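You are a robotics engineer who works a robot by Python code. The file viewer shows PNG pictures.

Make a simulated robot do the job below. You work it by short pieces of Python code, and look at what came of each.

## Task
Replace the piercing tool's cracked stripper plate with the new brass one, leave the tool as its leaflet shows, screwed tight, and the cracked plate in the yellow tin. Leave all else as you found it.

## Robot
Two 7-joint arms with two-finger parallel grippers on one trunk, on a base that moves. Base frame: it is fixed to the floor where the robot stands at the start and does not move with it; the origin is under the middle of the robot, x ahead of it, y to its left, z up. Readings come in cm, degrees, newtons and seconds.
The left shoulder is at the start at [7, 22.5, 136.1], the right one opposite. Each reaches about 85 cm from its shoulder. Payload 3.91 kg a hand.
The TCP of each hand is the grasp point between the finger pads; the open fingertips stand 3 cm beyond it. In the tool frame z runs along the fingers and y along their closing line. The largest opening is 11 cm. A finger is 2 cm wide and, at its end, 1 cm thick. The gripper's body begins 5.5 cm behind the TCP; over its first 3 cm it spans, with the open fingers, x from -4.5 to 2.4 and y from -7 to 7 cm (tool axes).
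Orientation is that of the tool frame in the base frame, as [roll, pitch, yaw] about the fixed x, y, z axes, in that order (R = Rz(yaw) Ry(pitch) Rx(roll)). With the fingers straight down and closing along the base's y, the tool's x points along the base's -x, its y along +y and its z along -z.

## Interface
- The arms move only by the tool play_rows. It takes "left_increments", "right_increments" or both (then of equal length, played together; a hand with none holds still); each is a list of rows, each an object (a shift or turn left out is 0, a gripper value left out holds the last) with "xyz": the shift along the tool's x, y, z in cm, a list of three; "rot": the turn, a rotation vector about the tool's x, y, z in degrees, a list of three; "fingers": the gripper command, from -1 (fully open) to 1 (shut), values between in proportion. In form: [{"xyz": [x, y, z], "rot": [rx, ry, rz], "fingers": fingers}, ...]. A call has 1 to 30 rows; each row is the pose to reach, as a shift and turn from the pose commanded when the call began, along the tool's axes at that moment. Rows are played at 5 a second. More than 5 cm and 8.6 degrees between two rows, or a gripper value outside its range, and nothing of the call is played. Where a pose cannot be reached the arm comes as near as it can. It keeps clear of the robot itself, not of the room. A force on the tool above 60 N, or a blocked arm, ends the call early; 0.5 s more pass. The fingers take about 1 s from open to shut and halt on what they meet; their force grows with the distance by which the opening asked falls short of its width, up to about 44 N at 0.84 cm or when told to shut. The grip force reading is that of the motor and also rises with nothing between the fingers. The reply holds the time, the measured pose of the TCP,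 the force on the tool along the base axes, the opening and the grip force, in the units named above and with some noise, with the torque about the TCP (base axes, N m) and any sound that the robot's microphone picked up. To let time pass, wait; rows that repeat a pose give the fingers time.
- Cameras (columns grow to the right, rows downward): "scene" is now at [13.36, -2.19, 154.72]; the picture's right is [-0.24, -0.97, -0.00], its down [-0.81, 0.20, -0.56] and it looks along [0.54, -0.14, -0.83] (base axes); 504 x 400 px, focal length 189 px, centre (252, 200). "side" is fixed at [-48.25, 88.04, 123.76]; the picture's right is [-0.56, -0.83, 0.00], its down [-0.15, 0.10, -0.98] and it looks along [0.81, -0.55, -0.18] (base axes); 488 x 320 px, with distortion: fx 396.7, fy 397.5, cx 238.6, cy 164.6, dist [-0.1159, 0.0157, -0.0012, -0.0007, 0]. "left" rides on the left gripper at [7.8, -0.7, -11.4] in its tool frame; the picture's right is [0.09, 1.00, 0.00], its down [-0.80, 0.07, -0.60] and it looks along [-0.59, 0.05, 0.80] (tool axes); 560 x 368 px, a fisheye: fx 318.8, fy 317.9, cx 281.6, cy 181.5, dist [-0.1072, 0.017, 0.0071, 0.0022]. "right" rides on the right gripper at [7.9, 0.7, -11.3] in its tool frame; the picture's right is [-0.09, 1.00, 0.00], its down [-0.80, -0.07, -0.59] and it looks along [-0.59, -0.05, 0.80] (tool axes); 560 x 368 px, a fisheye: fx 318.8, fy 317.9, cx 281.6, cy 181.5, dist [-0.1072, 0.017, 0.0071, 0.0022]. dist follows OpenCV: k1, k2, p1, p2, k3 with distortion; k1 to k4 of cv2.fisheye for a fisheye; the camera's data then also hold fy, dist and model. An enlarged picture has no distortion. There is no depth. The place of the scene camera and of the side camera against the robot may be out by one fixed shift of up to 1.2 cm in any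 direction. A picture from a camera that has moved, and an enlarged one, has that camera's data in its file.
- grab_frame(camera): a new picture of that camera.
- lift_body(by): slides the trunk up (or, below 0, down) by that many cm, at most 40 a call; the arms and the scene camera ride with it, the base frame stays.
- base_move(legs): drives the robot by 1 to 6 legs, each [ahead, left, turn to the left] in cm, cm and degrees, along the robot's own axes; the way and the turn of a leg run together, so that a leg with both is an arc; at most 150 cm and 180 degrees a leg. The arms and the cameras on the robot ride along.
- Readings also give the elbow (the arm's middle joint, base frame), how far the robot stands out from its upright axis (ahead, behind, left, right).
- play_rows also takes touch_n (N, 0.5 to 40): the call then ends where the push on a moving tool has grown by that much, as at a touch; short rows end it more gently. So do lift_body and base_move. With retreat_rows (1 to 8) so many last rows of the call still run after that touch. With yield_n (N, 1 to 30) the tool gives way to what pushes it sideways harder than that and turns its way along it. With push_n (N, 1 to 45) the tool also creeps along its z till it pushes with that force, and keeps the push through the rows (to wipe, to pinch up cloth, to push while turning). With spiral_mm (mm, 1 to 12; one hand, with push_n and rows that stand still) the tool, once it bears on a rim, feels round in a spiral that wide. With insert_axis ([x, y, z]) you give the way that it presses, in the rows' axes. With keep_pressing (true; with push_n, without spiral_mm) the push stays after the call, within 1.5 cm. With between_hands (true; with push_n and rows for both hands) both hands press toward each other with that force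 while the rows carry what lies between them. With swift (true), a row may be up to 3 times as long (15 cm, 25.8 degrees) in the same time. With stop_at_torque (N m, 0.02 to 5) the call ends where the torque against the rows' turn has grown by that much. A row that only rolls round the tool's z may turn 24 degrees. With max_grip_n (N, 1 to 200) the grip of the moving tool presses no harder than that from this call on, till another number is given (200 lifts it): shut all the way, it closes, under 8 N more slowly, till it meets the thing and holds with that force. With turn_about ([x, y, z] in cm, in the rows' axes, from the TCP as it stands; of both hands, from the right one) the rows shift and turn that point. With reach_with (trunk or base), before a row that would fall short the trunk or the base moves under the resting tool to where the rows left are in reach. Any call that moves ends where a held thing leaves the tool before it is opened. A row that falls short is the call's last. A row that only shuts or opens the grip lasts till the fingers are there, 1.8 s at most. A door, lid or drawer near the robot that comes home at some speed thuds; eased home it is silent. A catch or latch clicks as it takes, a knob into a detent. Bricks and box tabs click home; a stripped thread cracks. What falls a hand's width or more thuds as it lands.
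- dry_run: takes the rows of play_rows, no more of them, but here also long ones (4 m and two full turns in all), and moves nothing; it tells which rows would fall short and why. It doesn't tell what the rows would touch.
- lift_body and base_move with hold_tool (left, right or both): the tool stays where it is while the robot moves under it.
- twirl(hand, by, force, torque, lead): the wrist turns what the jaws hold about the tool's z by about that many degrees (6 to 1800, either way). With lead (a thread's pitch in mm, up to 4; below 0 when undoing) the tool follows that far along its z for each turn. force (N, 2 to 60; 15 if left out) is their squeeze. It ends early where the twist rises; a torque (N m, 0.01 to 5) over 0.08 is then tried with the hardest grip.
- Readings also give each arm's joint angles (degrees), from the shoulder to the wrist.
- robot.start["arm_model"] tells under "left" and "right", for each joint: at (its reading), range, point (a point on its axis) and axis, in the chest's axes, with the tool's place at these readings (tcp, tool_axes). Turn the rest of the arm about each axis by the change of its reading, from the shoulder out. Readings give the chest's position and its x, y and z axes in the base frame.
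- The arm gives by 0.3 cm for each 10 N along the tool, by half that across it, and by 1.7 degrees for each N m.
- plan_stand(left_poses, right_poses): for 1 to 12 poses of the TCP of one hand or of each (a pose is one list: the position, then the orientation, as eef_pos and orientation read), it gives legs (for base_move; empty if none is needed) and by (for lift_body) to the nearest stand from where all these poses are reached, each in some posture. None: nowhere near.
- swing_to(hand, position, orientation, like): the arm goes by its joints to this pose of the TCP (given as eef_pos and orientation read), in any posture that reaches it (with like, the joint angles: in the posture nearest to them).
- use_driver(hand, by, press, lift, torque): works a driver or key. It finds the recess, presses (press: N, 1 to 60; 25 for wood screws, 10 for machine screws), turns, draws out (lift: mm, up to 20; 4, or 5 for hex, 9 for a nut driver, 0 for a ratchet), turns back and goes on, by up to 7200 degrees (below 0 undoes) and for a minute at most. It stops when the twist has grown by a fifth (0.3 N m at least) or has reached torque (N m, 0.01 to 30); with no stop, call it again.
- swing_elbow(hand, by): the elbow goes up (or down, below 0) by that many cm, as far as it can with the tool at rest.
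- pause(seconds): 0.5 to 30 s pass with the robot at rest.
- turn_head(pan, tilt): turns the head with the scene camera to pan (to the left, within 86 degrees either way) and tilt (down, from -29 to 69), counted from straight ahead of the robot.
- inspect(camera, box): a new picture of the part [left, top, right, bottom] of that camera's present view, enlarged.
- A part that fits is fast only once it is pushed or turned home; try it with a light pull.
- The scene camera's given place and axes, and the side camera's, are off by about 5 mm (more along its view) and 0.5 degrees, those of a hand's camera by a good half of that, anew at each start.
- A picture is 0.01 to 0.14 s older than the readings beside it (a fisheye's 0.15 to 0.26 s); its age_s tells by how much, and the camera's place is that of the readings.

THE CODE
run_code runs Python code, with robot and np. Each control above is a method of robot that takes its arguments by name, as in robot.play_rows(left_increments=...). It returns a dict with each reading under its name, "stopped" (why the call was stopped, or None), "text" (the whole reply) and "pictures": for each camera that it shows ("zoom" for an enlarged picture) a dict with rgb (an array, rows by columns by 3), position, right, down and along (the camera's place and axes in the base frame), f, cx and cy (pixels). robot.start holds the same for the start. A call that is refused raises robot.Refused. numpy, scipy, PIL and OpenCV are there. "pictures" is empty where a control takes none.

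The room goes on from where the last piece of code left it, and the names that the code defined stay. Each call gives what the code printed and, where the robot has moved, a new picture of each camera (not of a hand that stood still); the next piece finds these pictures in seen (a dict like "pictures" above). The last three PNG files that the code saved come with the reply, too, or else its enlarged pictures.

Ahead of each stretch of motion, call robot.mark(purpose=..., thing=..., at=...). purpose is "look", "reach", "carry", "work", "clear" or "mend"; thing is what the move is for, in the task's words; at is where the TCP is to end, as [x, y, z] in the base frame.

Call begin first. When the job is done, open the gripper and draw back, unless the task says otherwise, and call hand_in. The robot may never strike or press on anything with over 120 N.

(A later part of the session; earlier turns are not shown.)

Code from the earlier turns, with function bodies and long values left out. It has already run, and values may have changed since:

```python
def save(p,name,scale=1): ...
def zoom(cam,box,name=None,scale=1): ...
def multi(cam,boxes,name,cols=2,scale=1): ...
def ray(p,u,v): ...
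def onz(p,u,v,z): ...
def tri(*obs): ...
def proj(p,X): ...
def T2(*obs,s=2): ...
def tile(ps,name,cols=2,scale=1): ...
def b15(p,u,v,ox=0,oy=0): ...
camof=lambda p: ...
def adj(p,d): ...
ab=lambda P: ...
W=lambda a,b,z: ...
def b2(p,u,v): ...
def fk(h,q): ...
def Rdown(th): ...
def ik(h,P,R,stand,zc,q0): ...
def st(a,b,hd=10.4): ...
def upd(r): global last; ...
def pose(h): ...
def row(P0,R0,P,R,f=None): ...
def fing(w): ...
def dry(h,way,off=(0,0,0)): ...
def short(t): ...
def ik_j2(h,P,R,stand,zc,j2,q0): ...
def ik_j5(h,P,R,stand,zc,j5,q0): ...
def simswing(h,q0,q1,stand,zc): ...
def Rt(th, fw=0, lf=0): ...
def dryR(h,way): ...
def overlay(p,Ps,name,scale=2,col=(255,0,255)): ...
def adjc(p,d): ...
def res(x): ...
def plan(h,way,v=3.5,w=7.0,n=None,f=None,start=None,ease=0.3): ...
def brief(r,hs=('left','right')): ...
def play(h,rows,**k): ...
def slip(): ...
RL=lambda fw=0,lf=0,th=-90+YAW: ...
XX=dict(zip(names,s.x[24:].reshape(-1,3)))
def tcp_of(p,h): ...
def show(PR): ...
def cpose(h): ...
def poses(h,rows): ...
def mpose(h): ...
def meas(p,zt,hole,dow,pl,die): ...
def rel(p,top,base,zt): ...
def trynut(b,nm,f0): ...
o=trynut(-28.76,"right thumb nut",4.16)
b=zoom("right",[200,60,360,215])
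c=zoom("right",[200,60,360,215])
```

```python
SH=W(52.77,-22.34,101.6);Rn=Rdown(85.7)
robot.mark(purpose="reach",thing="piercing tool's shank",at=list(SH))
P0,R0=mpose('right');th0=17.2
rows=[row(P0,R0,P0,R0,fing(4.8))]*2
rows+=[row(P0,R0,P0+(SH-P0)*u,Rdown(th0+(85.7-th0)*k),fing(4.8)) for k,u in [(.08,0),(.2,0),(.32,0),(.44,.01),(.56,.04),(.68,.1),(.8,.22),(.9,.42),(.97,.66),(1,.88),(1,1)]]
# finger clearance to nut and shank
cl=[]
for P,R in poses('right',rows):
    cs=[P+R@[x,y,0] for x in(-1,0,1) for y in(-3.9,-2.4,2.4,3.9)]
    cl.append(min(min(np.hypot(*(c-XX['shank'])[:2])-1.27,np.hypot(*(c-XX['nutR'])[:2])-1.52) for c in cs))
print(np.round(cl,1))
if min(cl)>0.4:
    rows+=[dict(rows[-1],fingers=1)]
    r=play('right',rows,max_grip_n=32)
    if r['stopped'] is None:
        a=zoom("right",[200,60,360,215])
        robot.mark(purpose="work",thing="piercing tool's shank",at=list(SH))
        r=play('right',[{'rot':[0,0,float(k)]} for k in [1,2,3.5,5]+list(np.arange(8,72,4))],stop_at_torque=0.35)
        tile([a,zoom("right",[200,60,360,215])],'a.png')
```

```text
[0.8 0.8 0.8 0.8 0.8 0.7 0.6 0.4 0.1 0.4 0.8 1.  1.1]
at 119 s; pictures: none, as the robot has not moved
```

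```python
rows=[row(P0,R0,P0,R0,fing(4.8))]*2
rows+=[row(P0,R0,P0+(SH-P0)*u,Rdown(th0+(85.7-th0)*k),fing(4.8)) for k,u in [(.1,0),(.22,0),(.34,0),(.46,0),(.58,.01),(.7,.05),(.82,.13),(.94,.3),(1,.55),(1,.82),(1,1)]]
cl=[]
for P,R in poses('right',rows):
    cs=[P+R@[x,y,0] for x in(-1,0,1) for y in(-3.9,-2.4,2.4,3.9)]
    cl.append(min(min(np.hypot(*(c-XX['shank'])[:2])-1.27,np.hypot(*(c-XX['nutR'])[:2])-1.52) for c in cs))
print(np.round(cl,2))
if min(cl)>0.3:
    rows+=[dict(rows[-1],fingers=1)]
    r=play('right',rows,max_grip_n=32)
    if r['stopped'] is None:
        a=zoom("right",[200,60,360,215])
        robot.mark(purpose="work",thing="piercing tool's shank",at=list(SH))
        r=play('right',[{'rot':[0,0,float(k)]} for k in [1,2,3.5,5]+list(np.arange(8,72,4))],stop_at_torque=0.35)
        tile([a,zoom("right",[200,60,360,215])],'a.png')
```

```text
[0.83 0.83 0.81 0.78 0.76 0.74 0.68 0.54 0.36 0.3  1.2  0.85 1.12]
at 119 s; pictures: none, as the robot has not moved
```

```python
rows=[row(P0,R0,P0,R0,fing(4.8))]*2
rows+=[row(P0,R0,P0+(SH-P0)*u,Rdown(th0+(92-th0)*k),fing(4.8)) for k,u in [(.11,0),(.22,0),(.33,0),(.44,0),(.55,0),(.66,.03),(.77,.08),(.88,.16),(.99,.3),(1,.55),(.96,.82),(.916,1)]]
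cl=[]
for P,R in poses('right',rows):
    cs=[P+R@[x,y,0] for x in(-1,0,1) for y in(-3.9,-2.4,2.4,3.9)]
    cl.append(min(min(np.hypot(*(c-XX['shank'])[:2])-1.27,np.hypot(*(c-XX['nutR'])[:2])-1.52) for c in cs))
print(np.round(cl,2))
if min(cl)>0.4:
    rows+=[dict(rows[-1],fingers=1)]
    r=play('right',rows,max_grip_n=32)
    if r['stopped'] is None:
        a=zoom("right",[200,60,360,215])
        robot.mark(purpose="work",thing="piercing tool's shank",at=list(SH))
        r=play('right',[{'rot':[0,0,float(k)]} for k in [1,2,3.5,5]+list(np.arange(8,72,4))],stop_at_torque=0.35)
        tile([a,zoom("right",[200,60,360,215])],'a.png')
```

```text
[0.83 0.83 0.81 0.78 0.76 0.74 0.72 0.61 0.53 0.41 0.62 1.47 0.92 1.12]
t 125.0 stopped None
right [55.95, -12.52, 101.62] [-179.8, 0.1, -93.8] F [-2.7, 0.2, 1.7] T [0.0, 0.03, 0.0] open 2.62 25.8 q [94.6, 16.2, -113.1, 100.7, -67.6, 0.0, 86.9]
  > right joints allow a turn about the tool's z of: [90.0, -280.0]
t 125.8 stopped stopped in row 3 (right hand): the torque grew by the amount asked; the commanded pose is now the measured one
right [55.95, -12.53, 101.62] [-180.0, -0.2, -94.4] F [-1.6, 0.2, -0.2] T [0.0, 0.02, -0.11] open 2.63 25.8 q [94.4, 16.1, -112.9, 100.5, -68.0, 0.1, 87.6]
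  > right joints allow a turn about the tool's z of: [90.0, -280.0]
  > stopped in row 3 (right hand): the torque grew by the amount asked; the commanded pose is now the measured one
tile 560 560
at 126 s; pictures: scene, right, side, a.png
```

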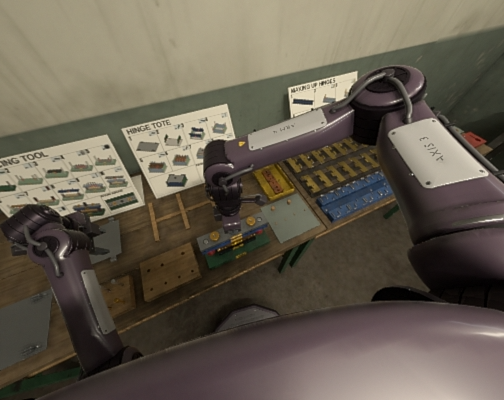

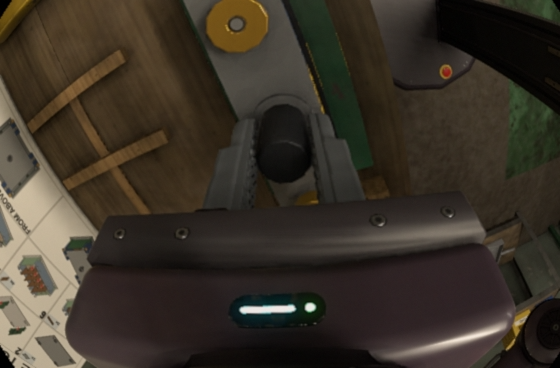

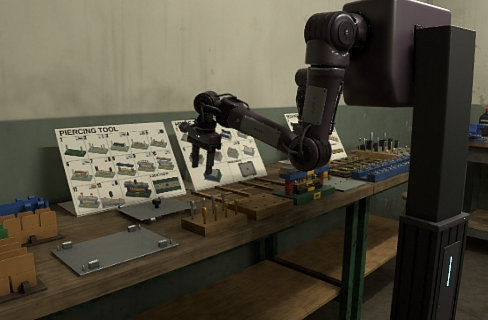

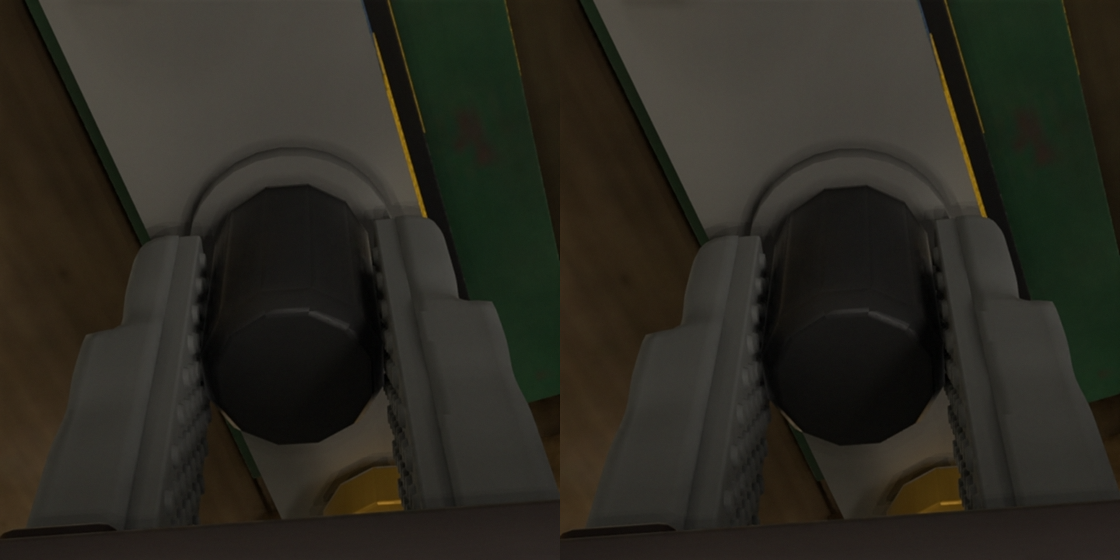

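```python
N=W(52.75,-15.96,100.8);Rn=Rdown(85.7)
robot.mark(purpose="reach",thing="left thumb nut",at=list(N))
st0=mpose('right');rows=plan('right',[(N,Rn)],v=2.4,ease=0.35,start=st0)
for rw in rows: rw['fingers']=fing(5.0)
rows=[row(*st0,*st0,fing(5.0))]*3+rows
rows+=[dict(rows[-1],fingers=1)]
r=play('right',rows,max_grip_n=20)
if r['stopped'] is None:
    a=zoom("right",[200,60,360,215])
    robot.mark(purpose="work",thing="left thumb nut",at=list(N))
    r=play('right',[{'rot':[0,0,float(k)]} for k in [1.5,4,8]+list(np.arange(13,55,5))+list(np.arange(56,84,3))],stop_at_torque=0.25)
    tile([a,zoom("right",[200,60,360,215])],'a.png')
```

```text
t 129.9 stopped None
right [54.54, -6.2, 100.69] [-179.8, 0.1, -94.0] F [-0.1, -0.9, -0.2] T [0.03, -0.04, -0.01] open 2.87 16.1 q [91.3, 5.3, -110.7, 93.6, -69.3, -0.5, 91.7]
  > right joints allow a turn about the tool's z of: [80.0, -230.0]
t 134.2 stopped stopped in row 16 (right hand): the torque grew by the amount asked; the commanded pose is now the measured one
right [54.56, -6.19, 100.68] [-179.7, 0.1, -152.2] F [-0.5, -0.6, 0.0] T [0.0, 0.02, -0.1] open 2.87 16.2 q [88.3, 6.2, -106.8, 92.7, -73.1, -2.9, 148.2]
  > right joints allow a turn about the tool's z of: [30.0, -270.0]
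  > stopped in row 16 (right hand): the torque grew by the amount asked; the commanded pose is now the measured one
tile 560 560
at 134 s; pictures: scene, right, side, a.png
```

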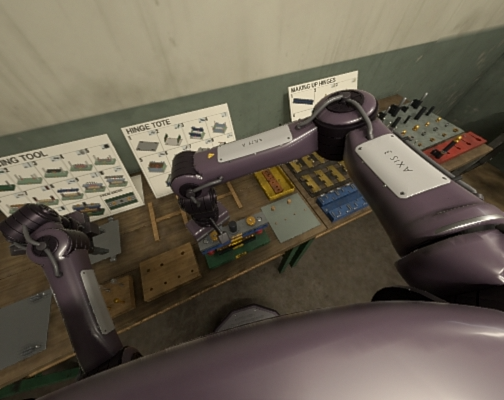

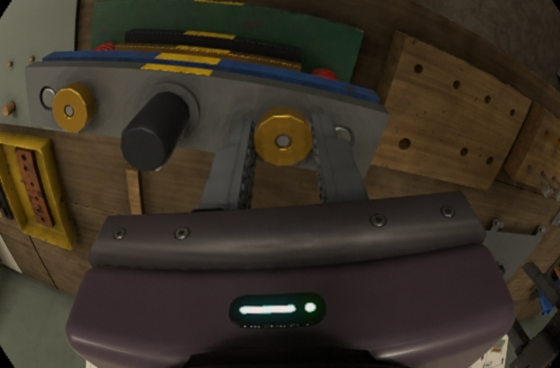

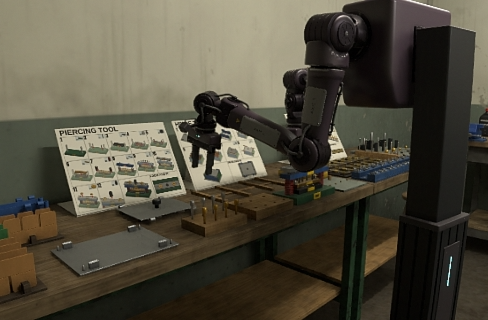

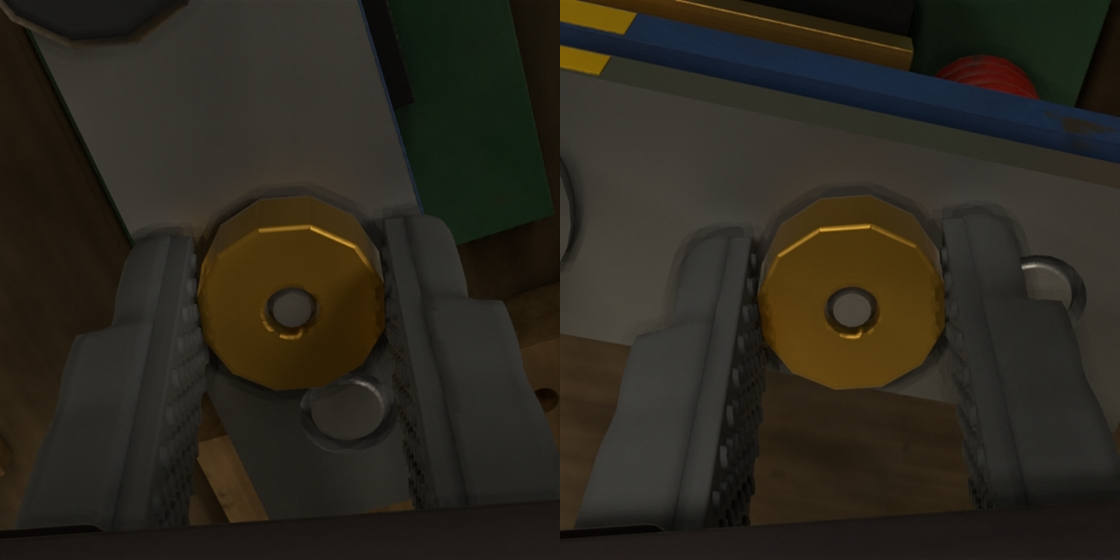

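```python
P0,R0=mpose('right');END=np.array([55,-32,113.])
robot.mark(purpose="clear",thing="piercing tool",at=list(END))
rows=[row(P0,R0,P0,R0,fing(4.8))]*3
rr=plan('right',[(P0+[0,0,5.5],R0),(P0+[0,-5,9.5],Rdown(35)),(END,Rdown(60))],v=3.4,ease=0.3,start=(P0,R0),f=(4.8,11,0.35,0.8))
t=robot.dry_run(right_increments=rows+rr)['text'];print(t)
if 'every row' in t: r=play('right',rows+rr,max_grip_n=200)
F1=zoom("scene",[188,195,278,272],'a.png',2)
F2=zoom("side",[270,147,352,207],'b.png',2)
F3=zoom("scene",[0,90,400,330],'c.png',2.5)
```

```text
every row is in reach
t 139.2 stopped None
right [55.08, -32.2, 112.87] [179.9, 0.2, -119.9] F [0.0, 0.0, 0.8] T [-0.01, 0.0, -0.01] open 10.78 0.0 q [119.2, 53.1, -120.5, 120.8, -75.5, 11.3, 94.1]
  > right joints allow a turn about the tool's z of: [80.0, -270.0]
at 139 s; pictures: scene, right, side, a.png, b.png, c.png
```

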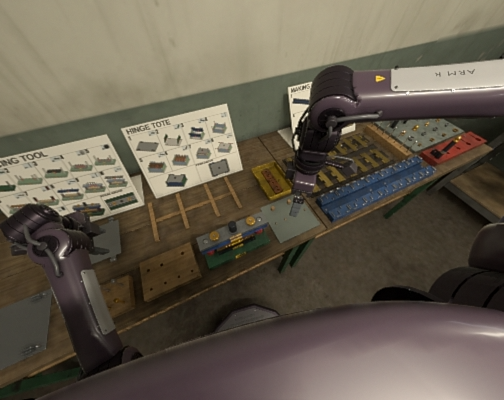

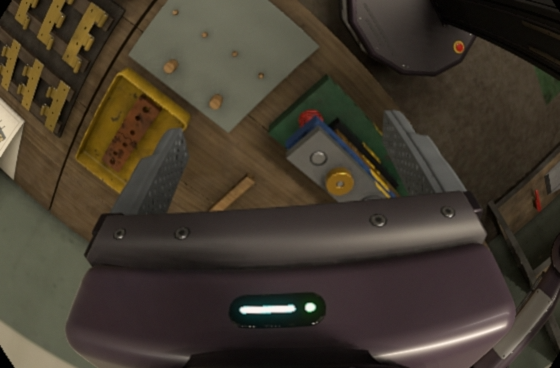

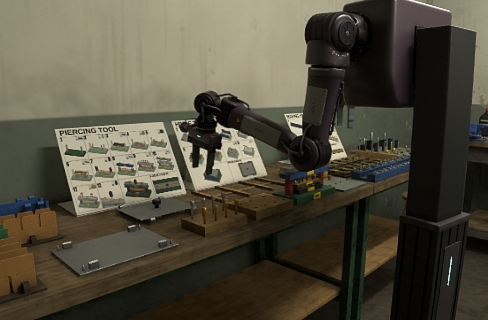

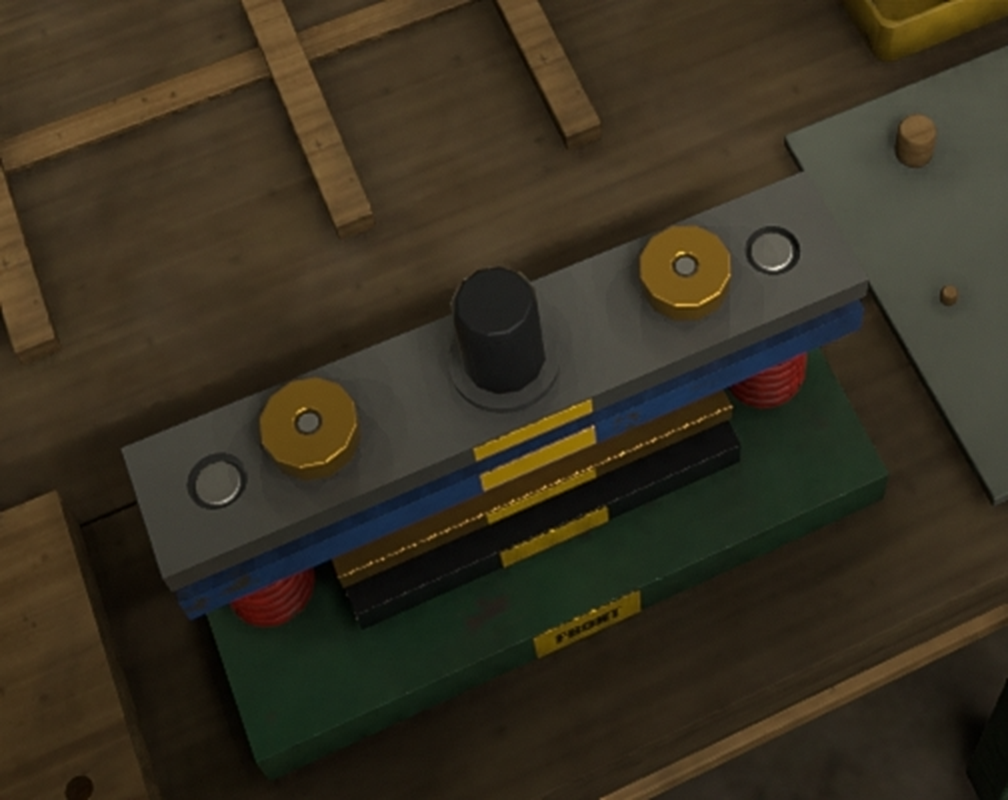

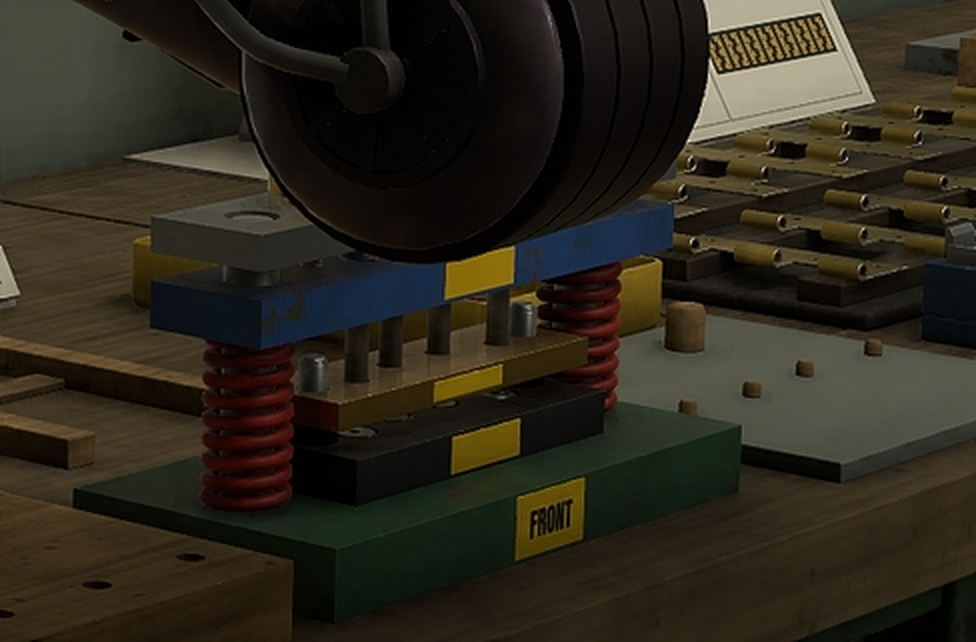

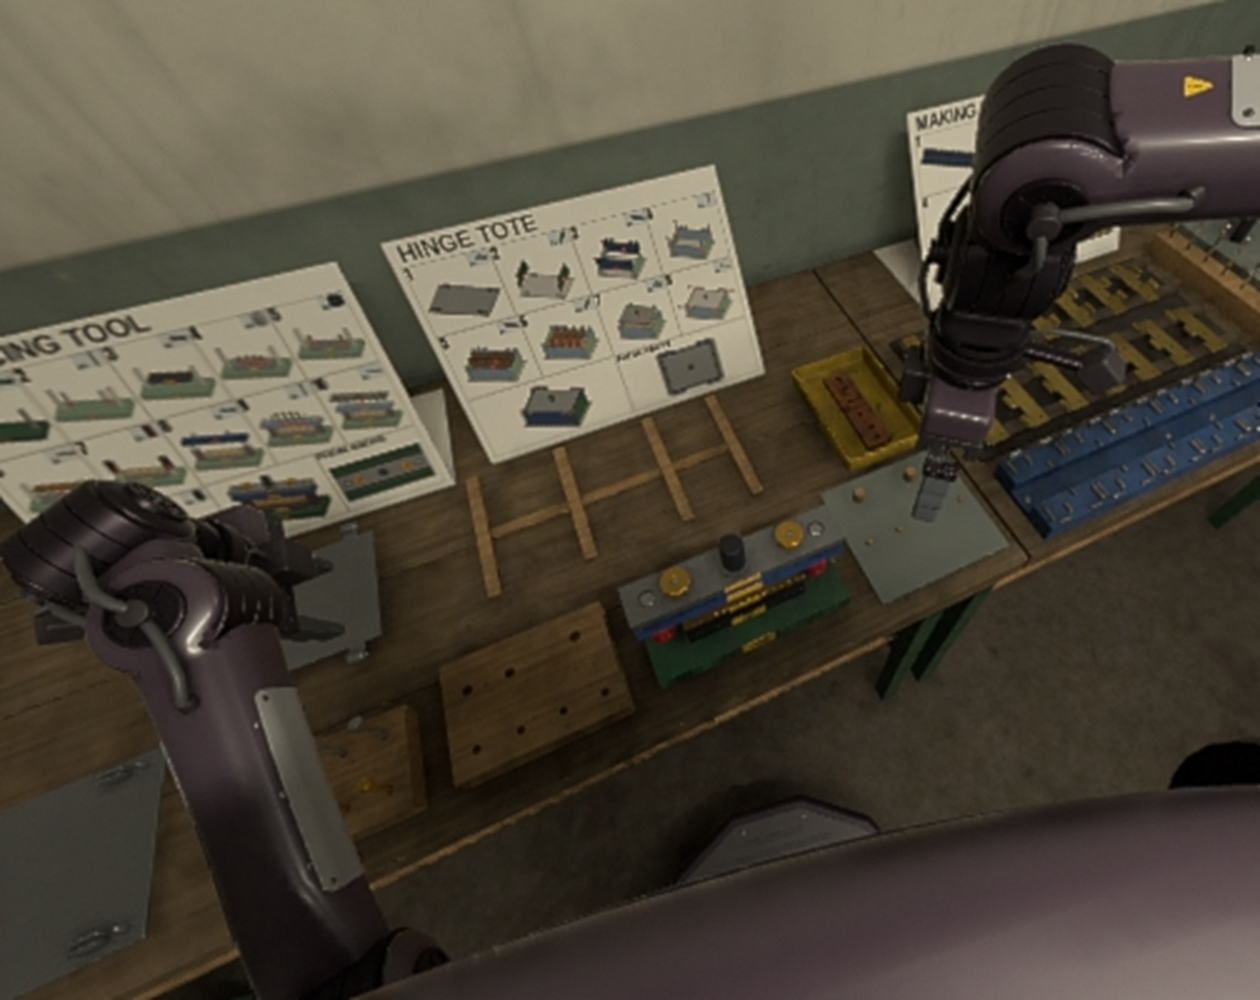

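Request:
hand_in()

```text
Handed in.
```

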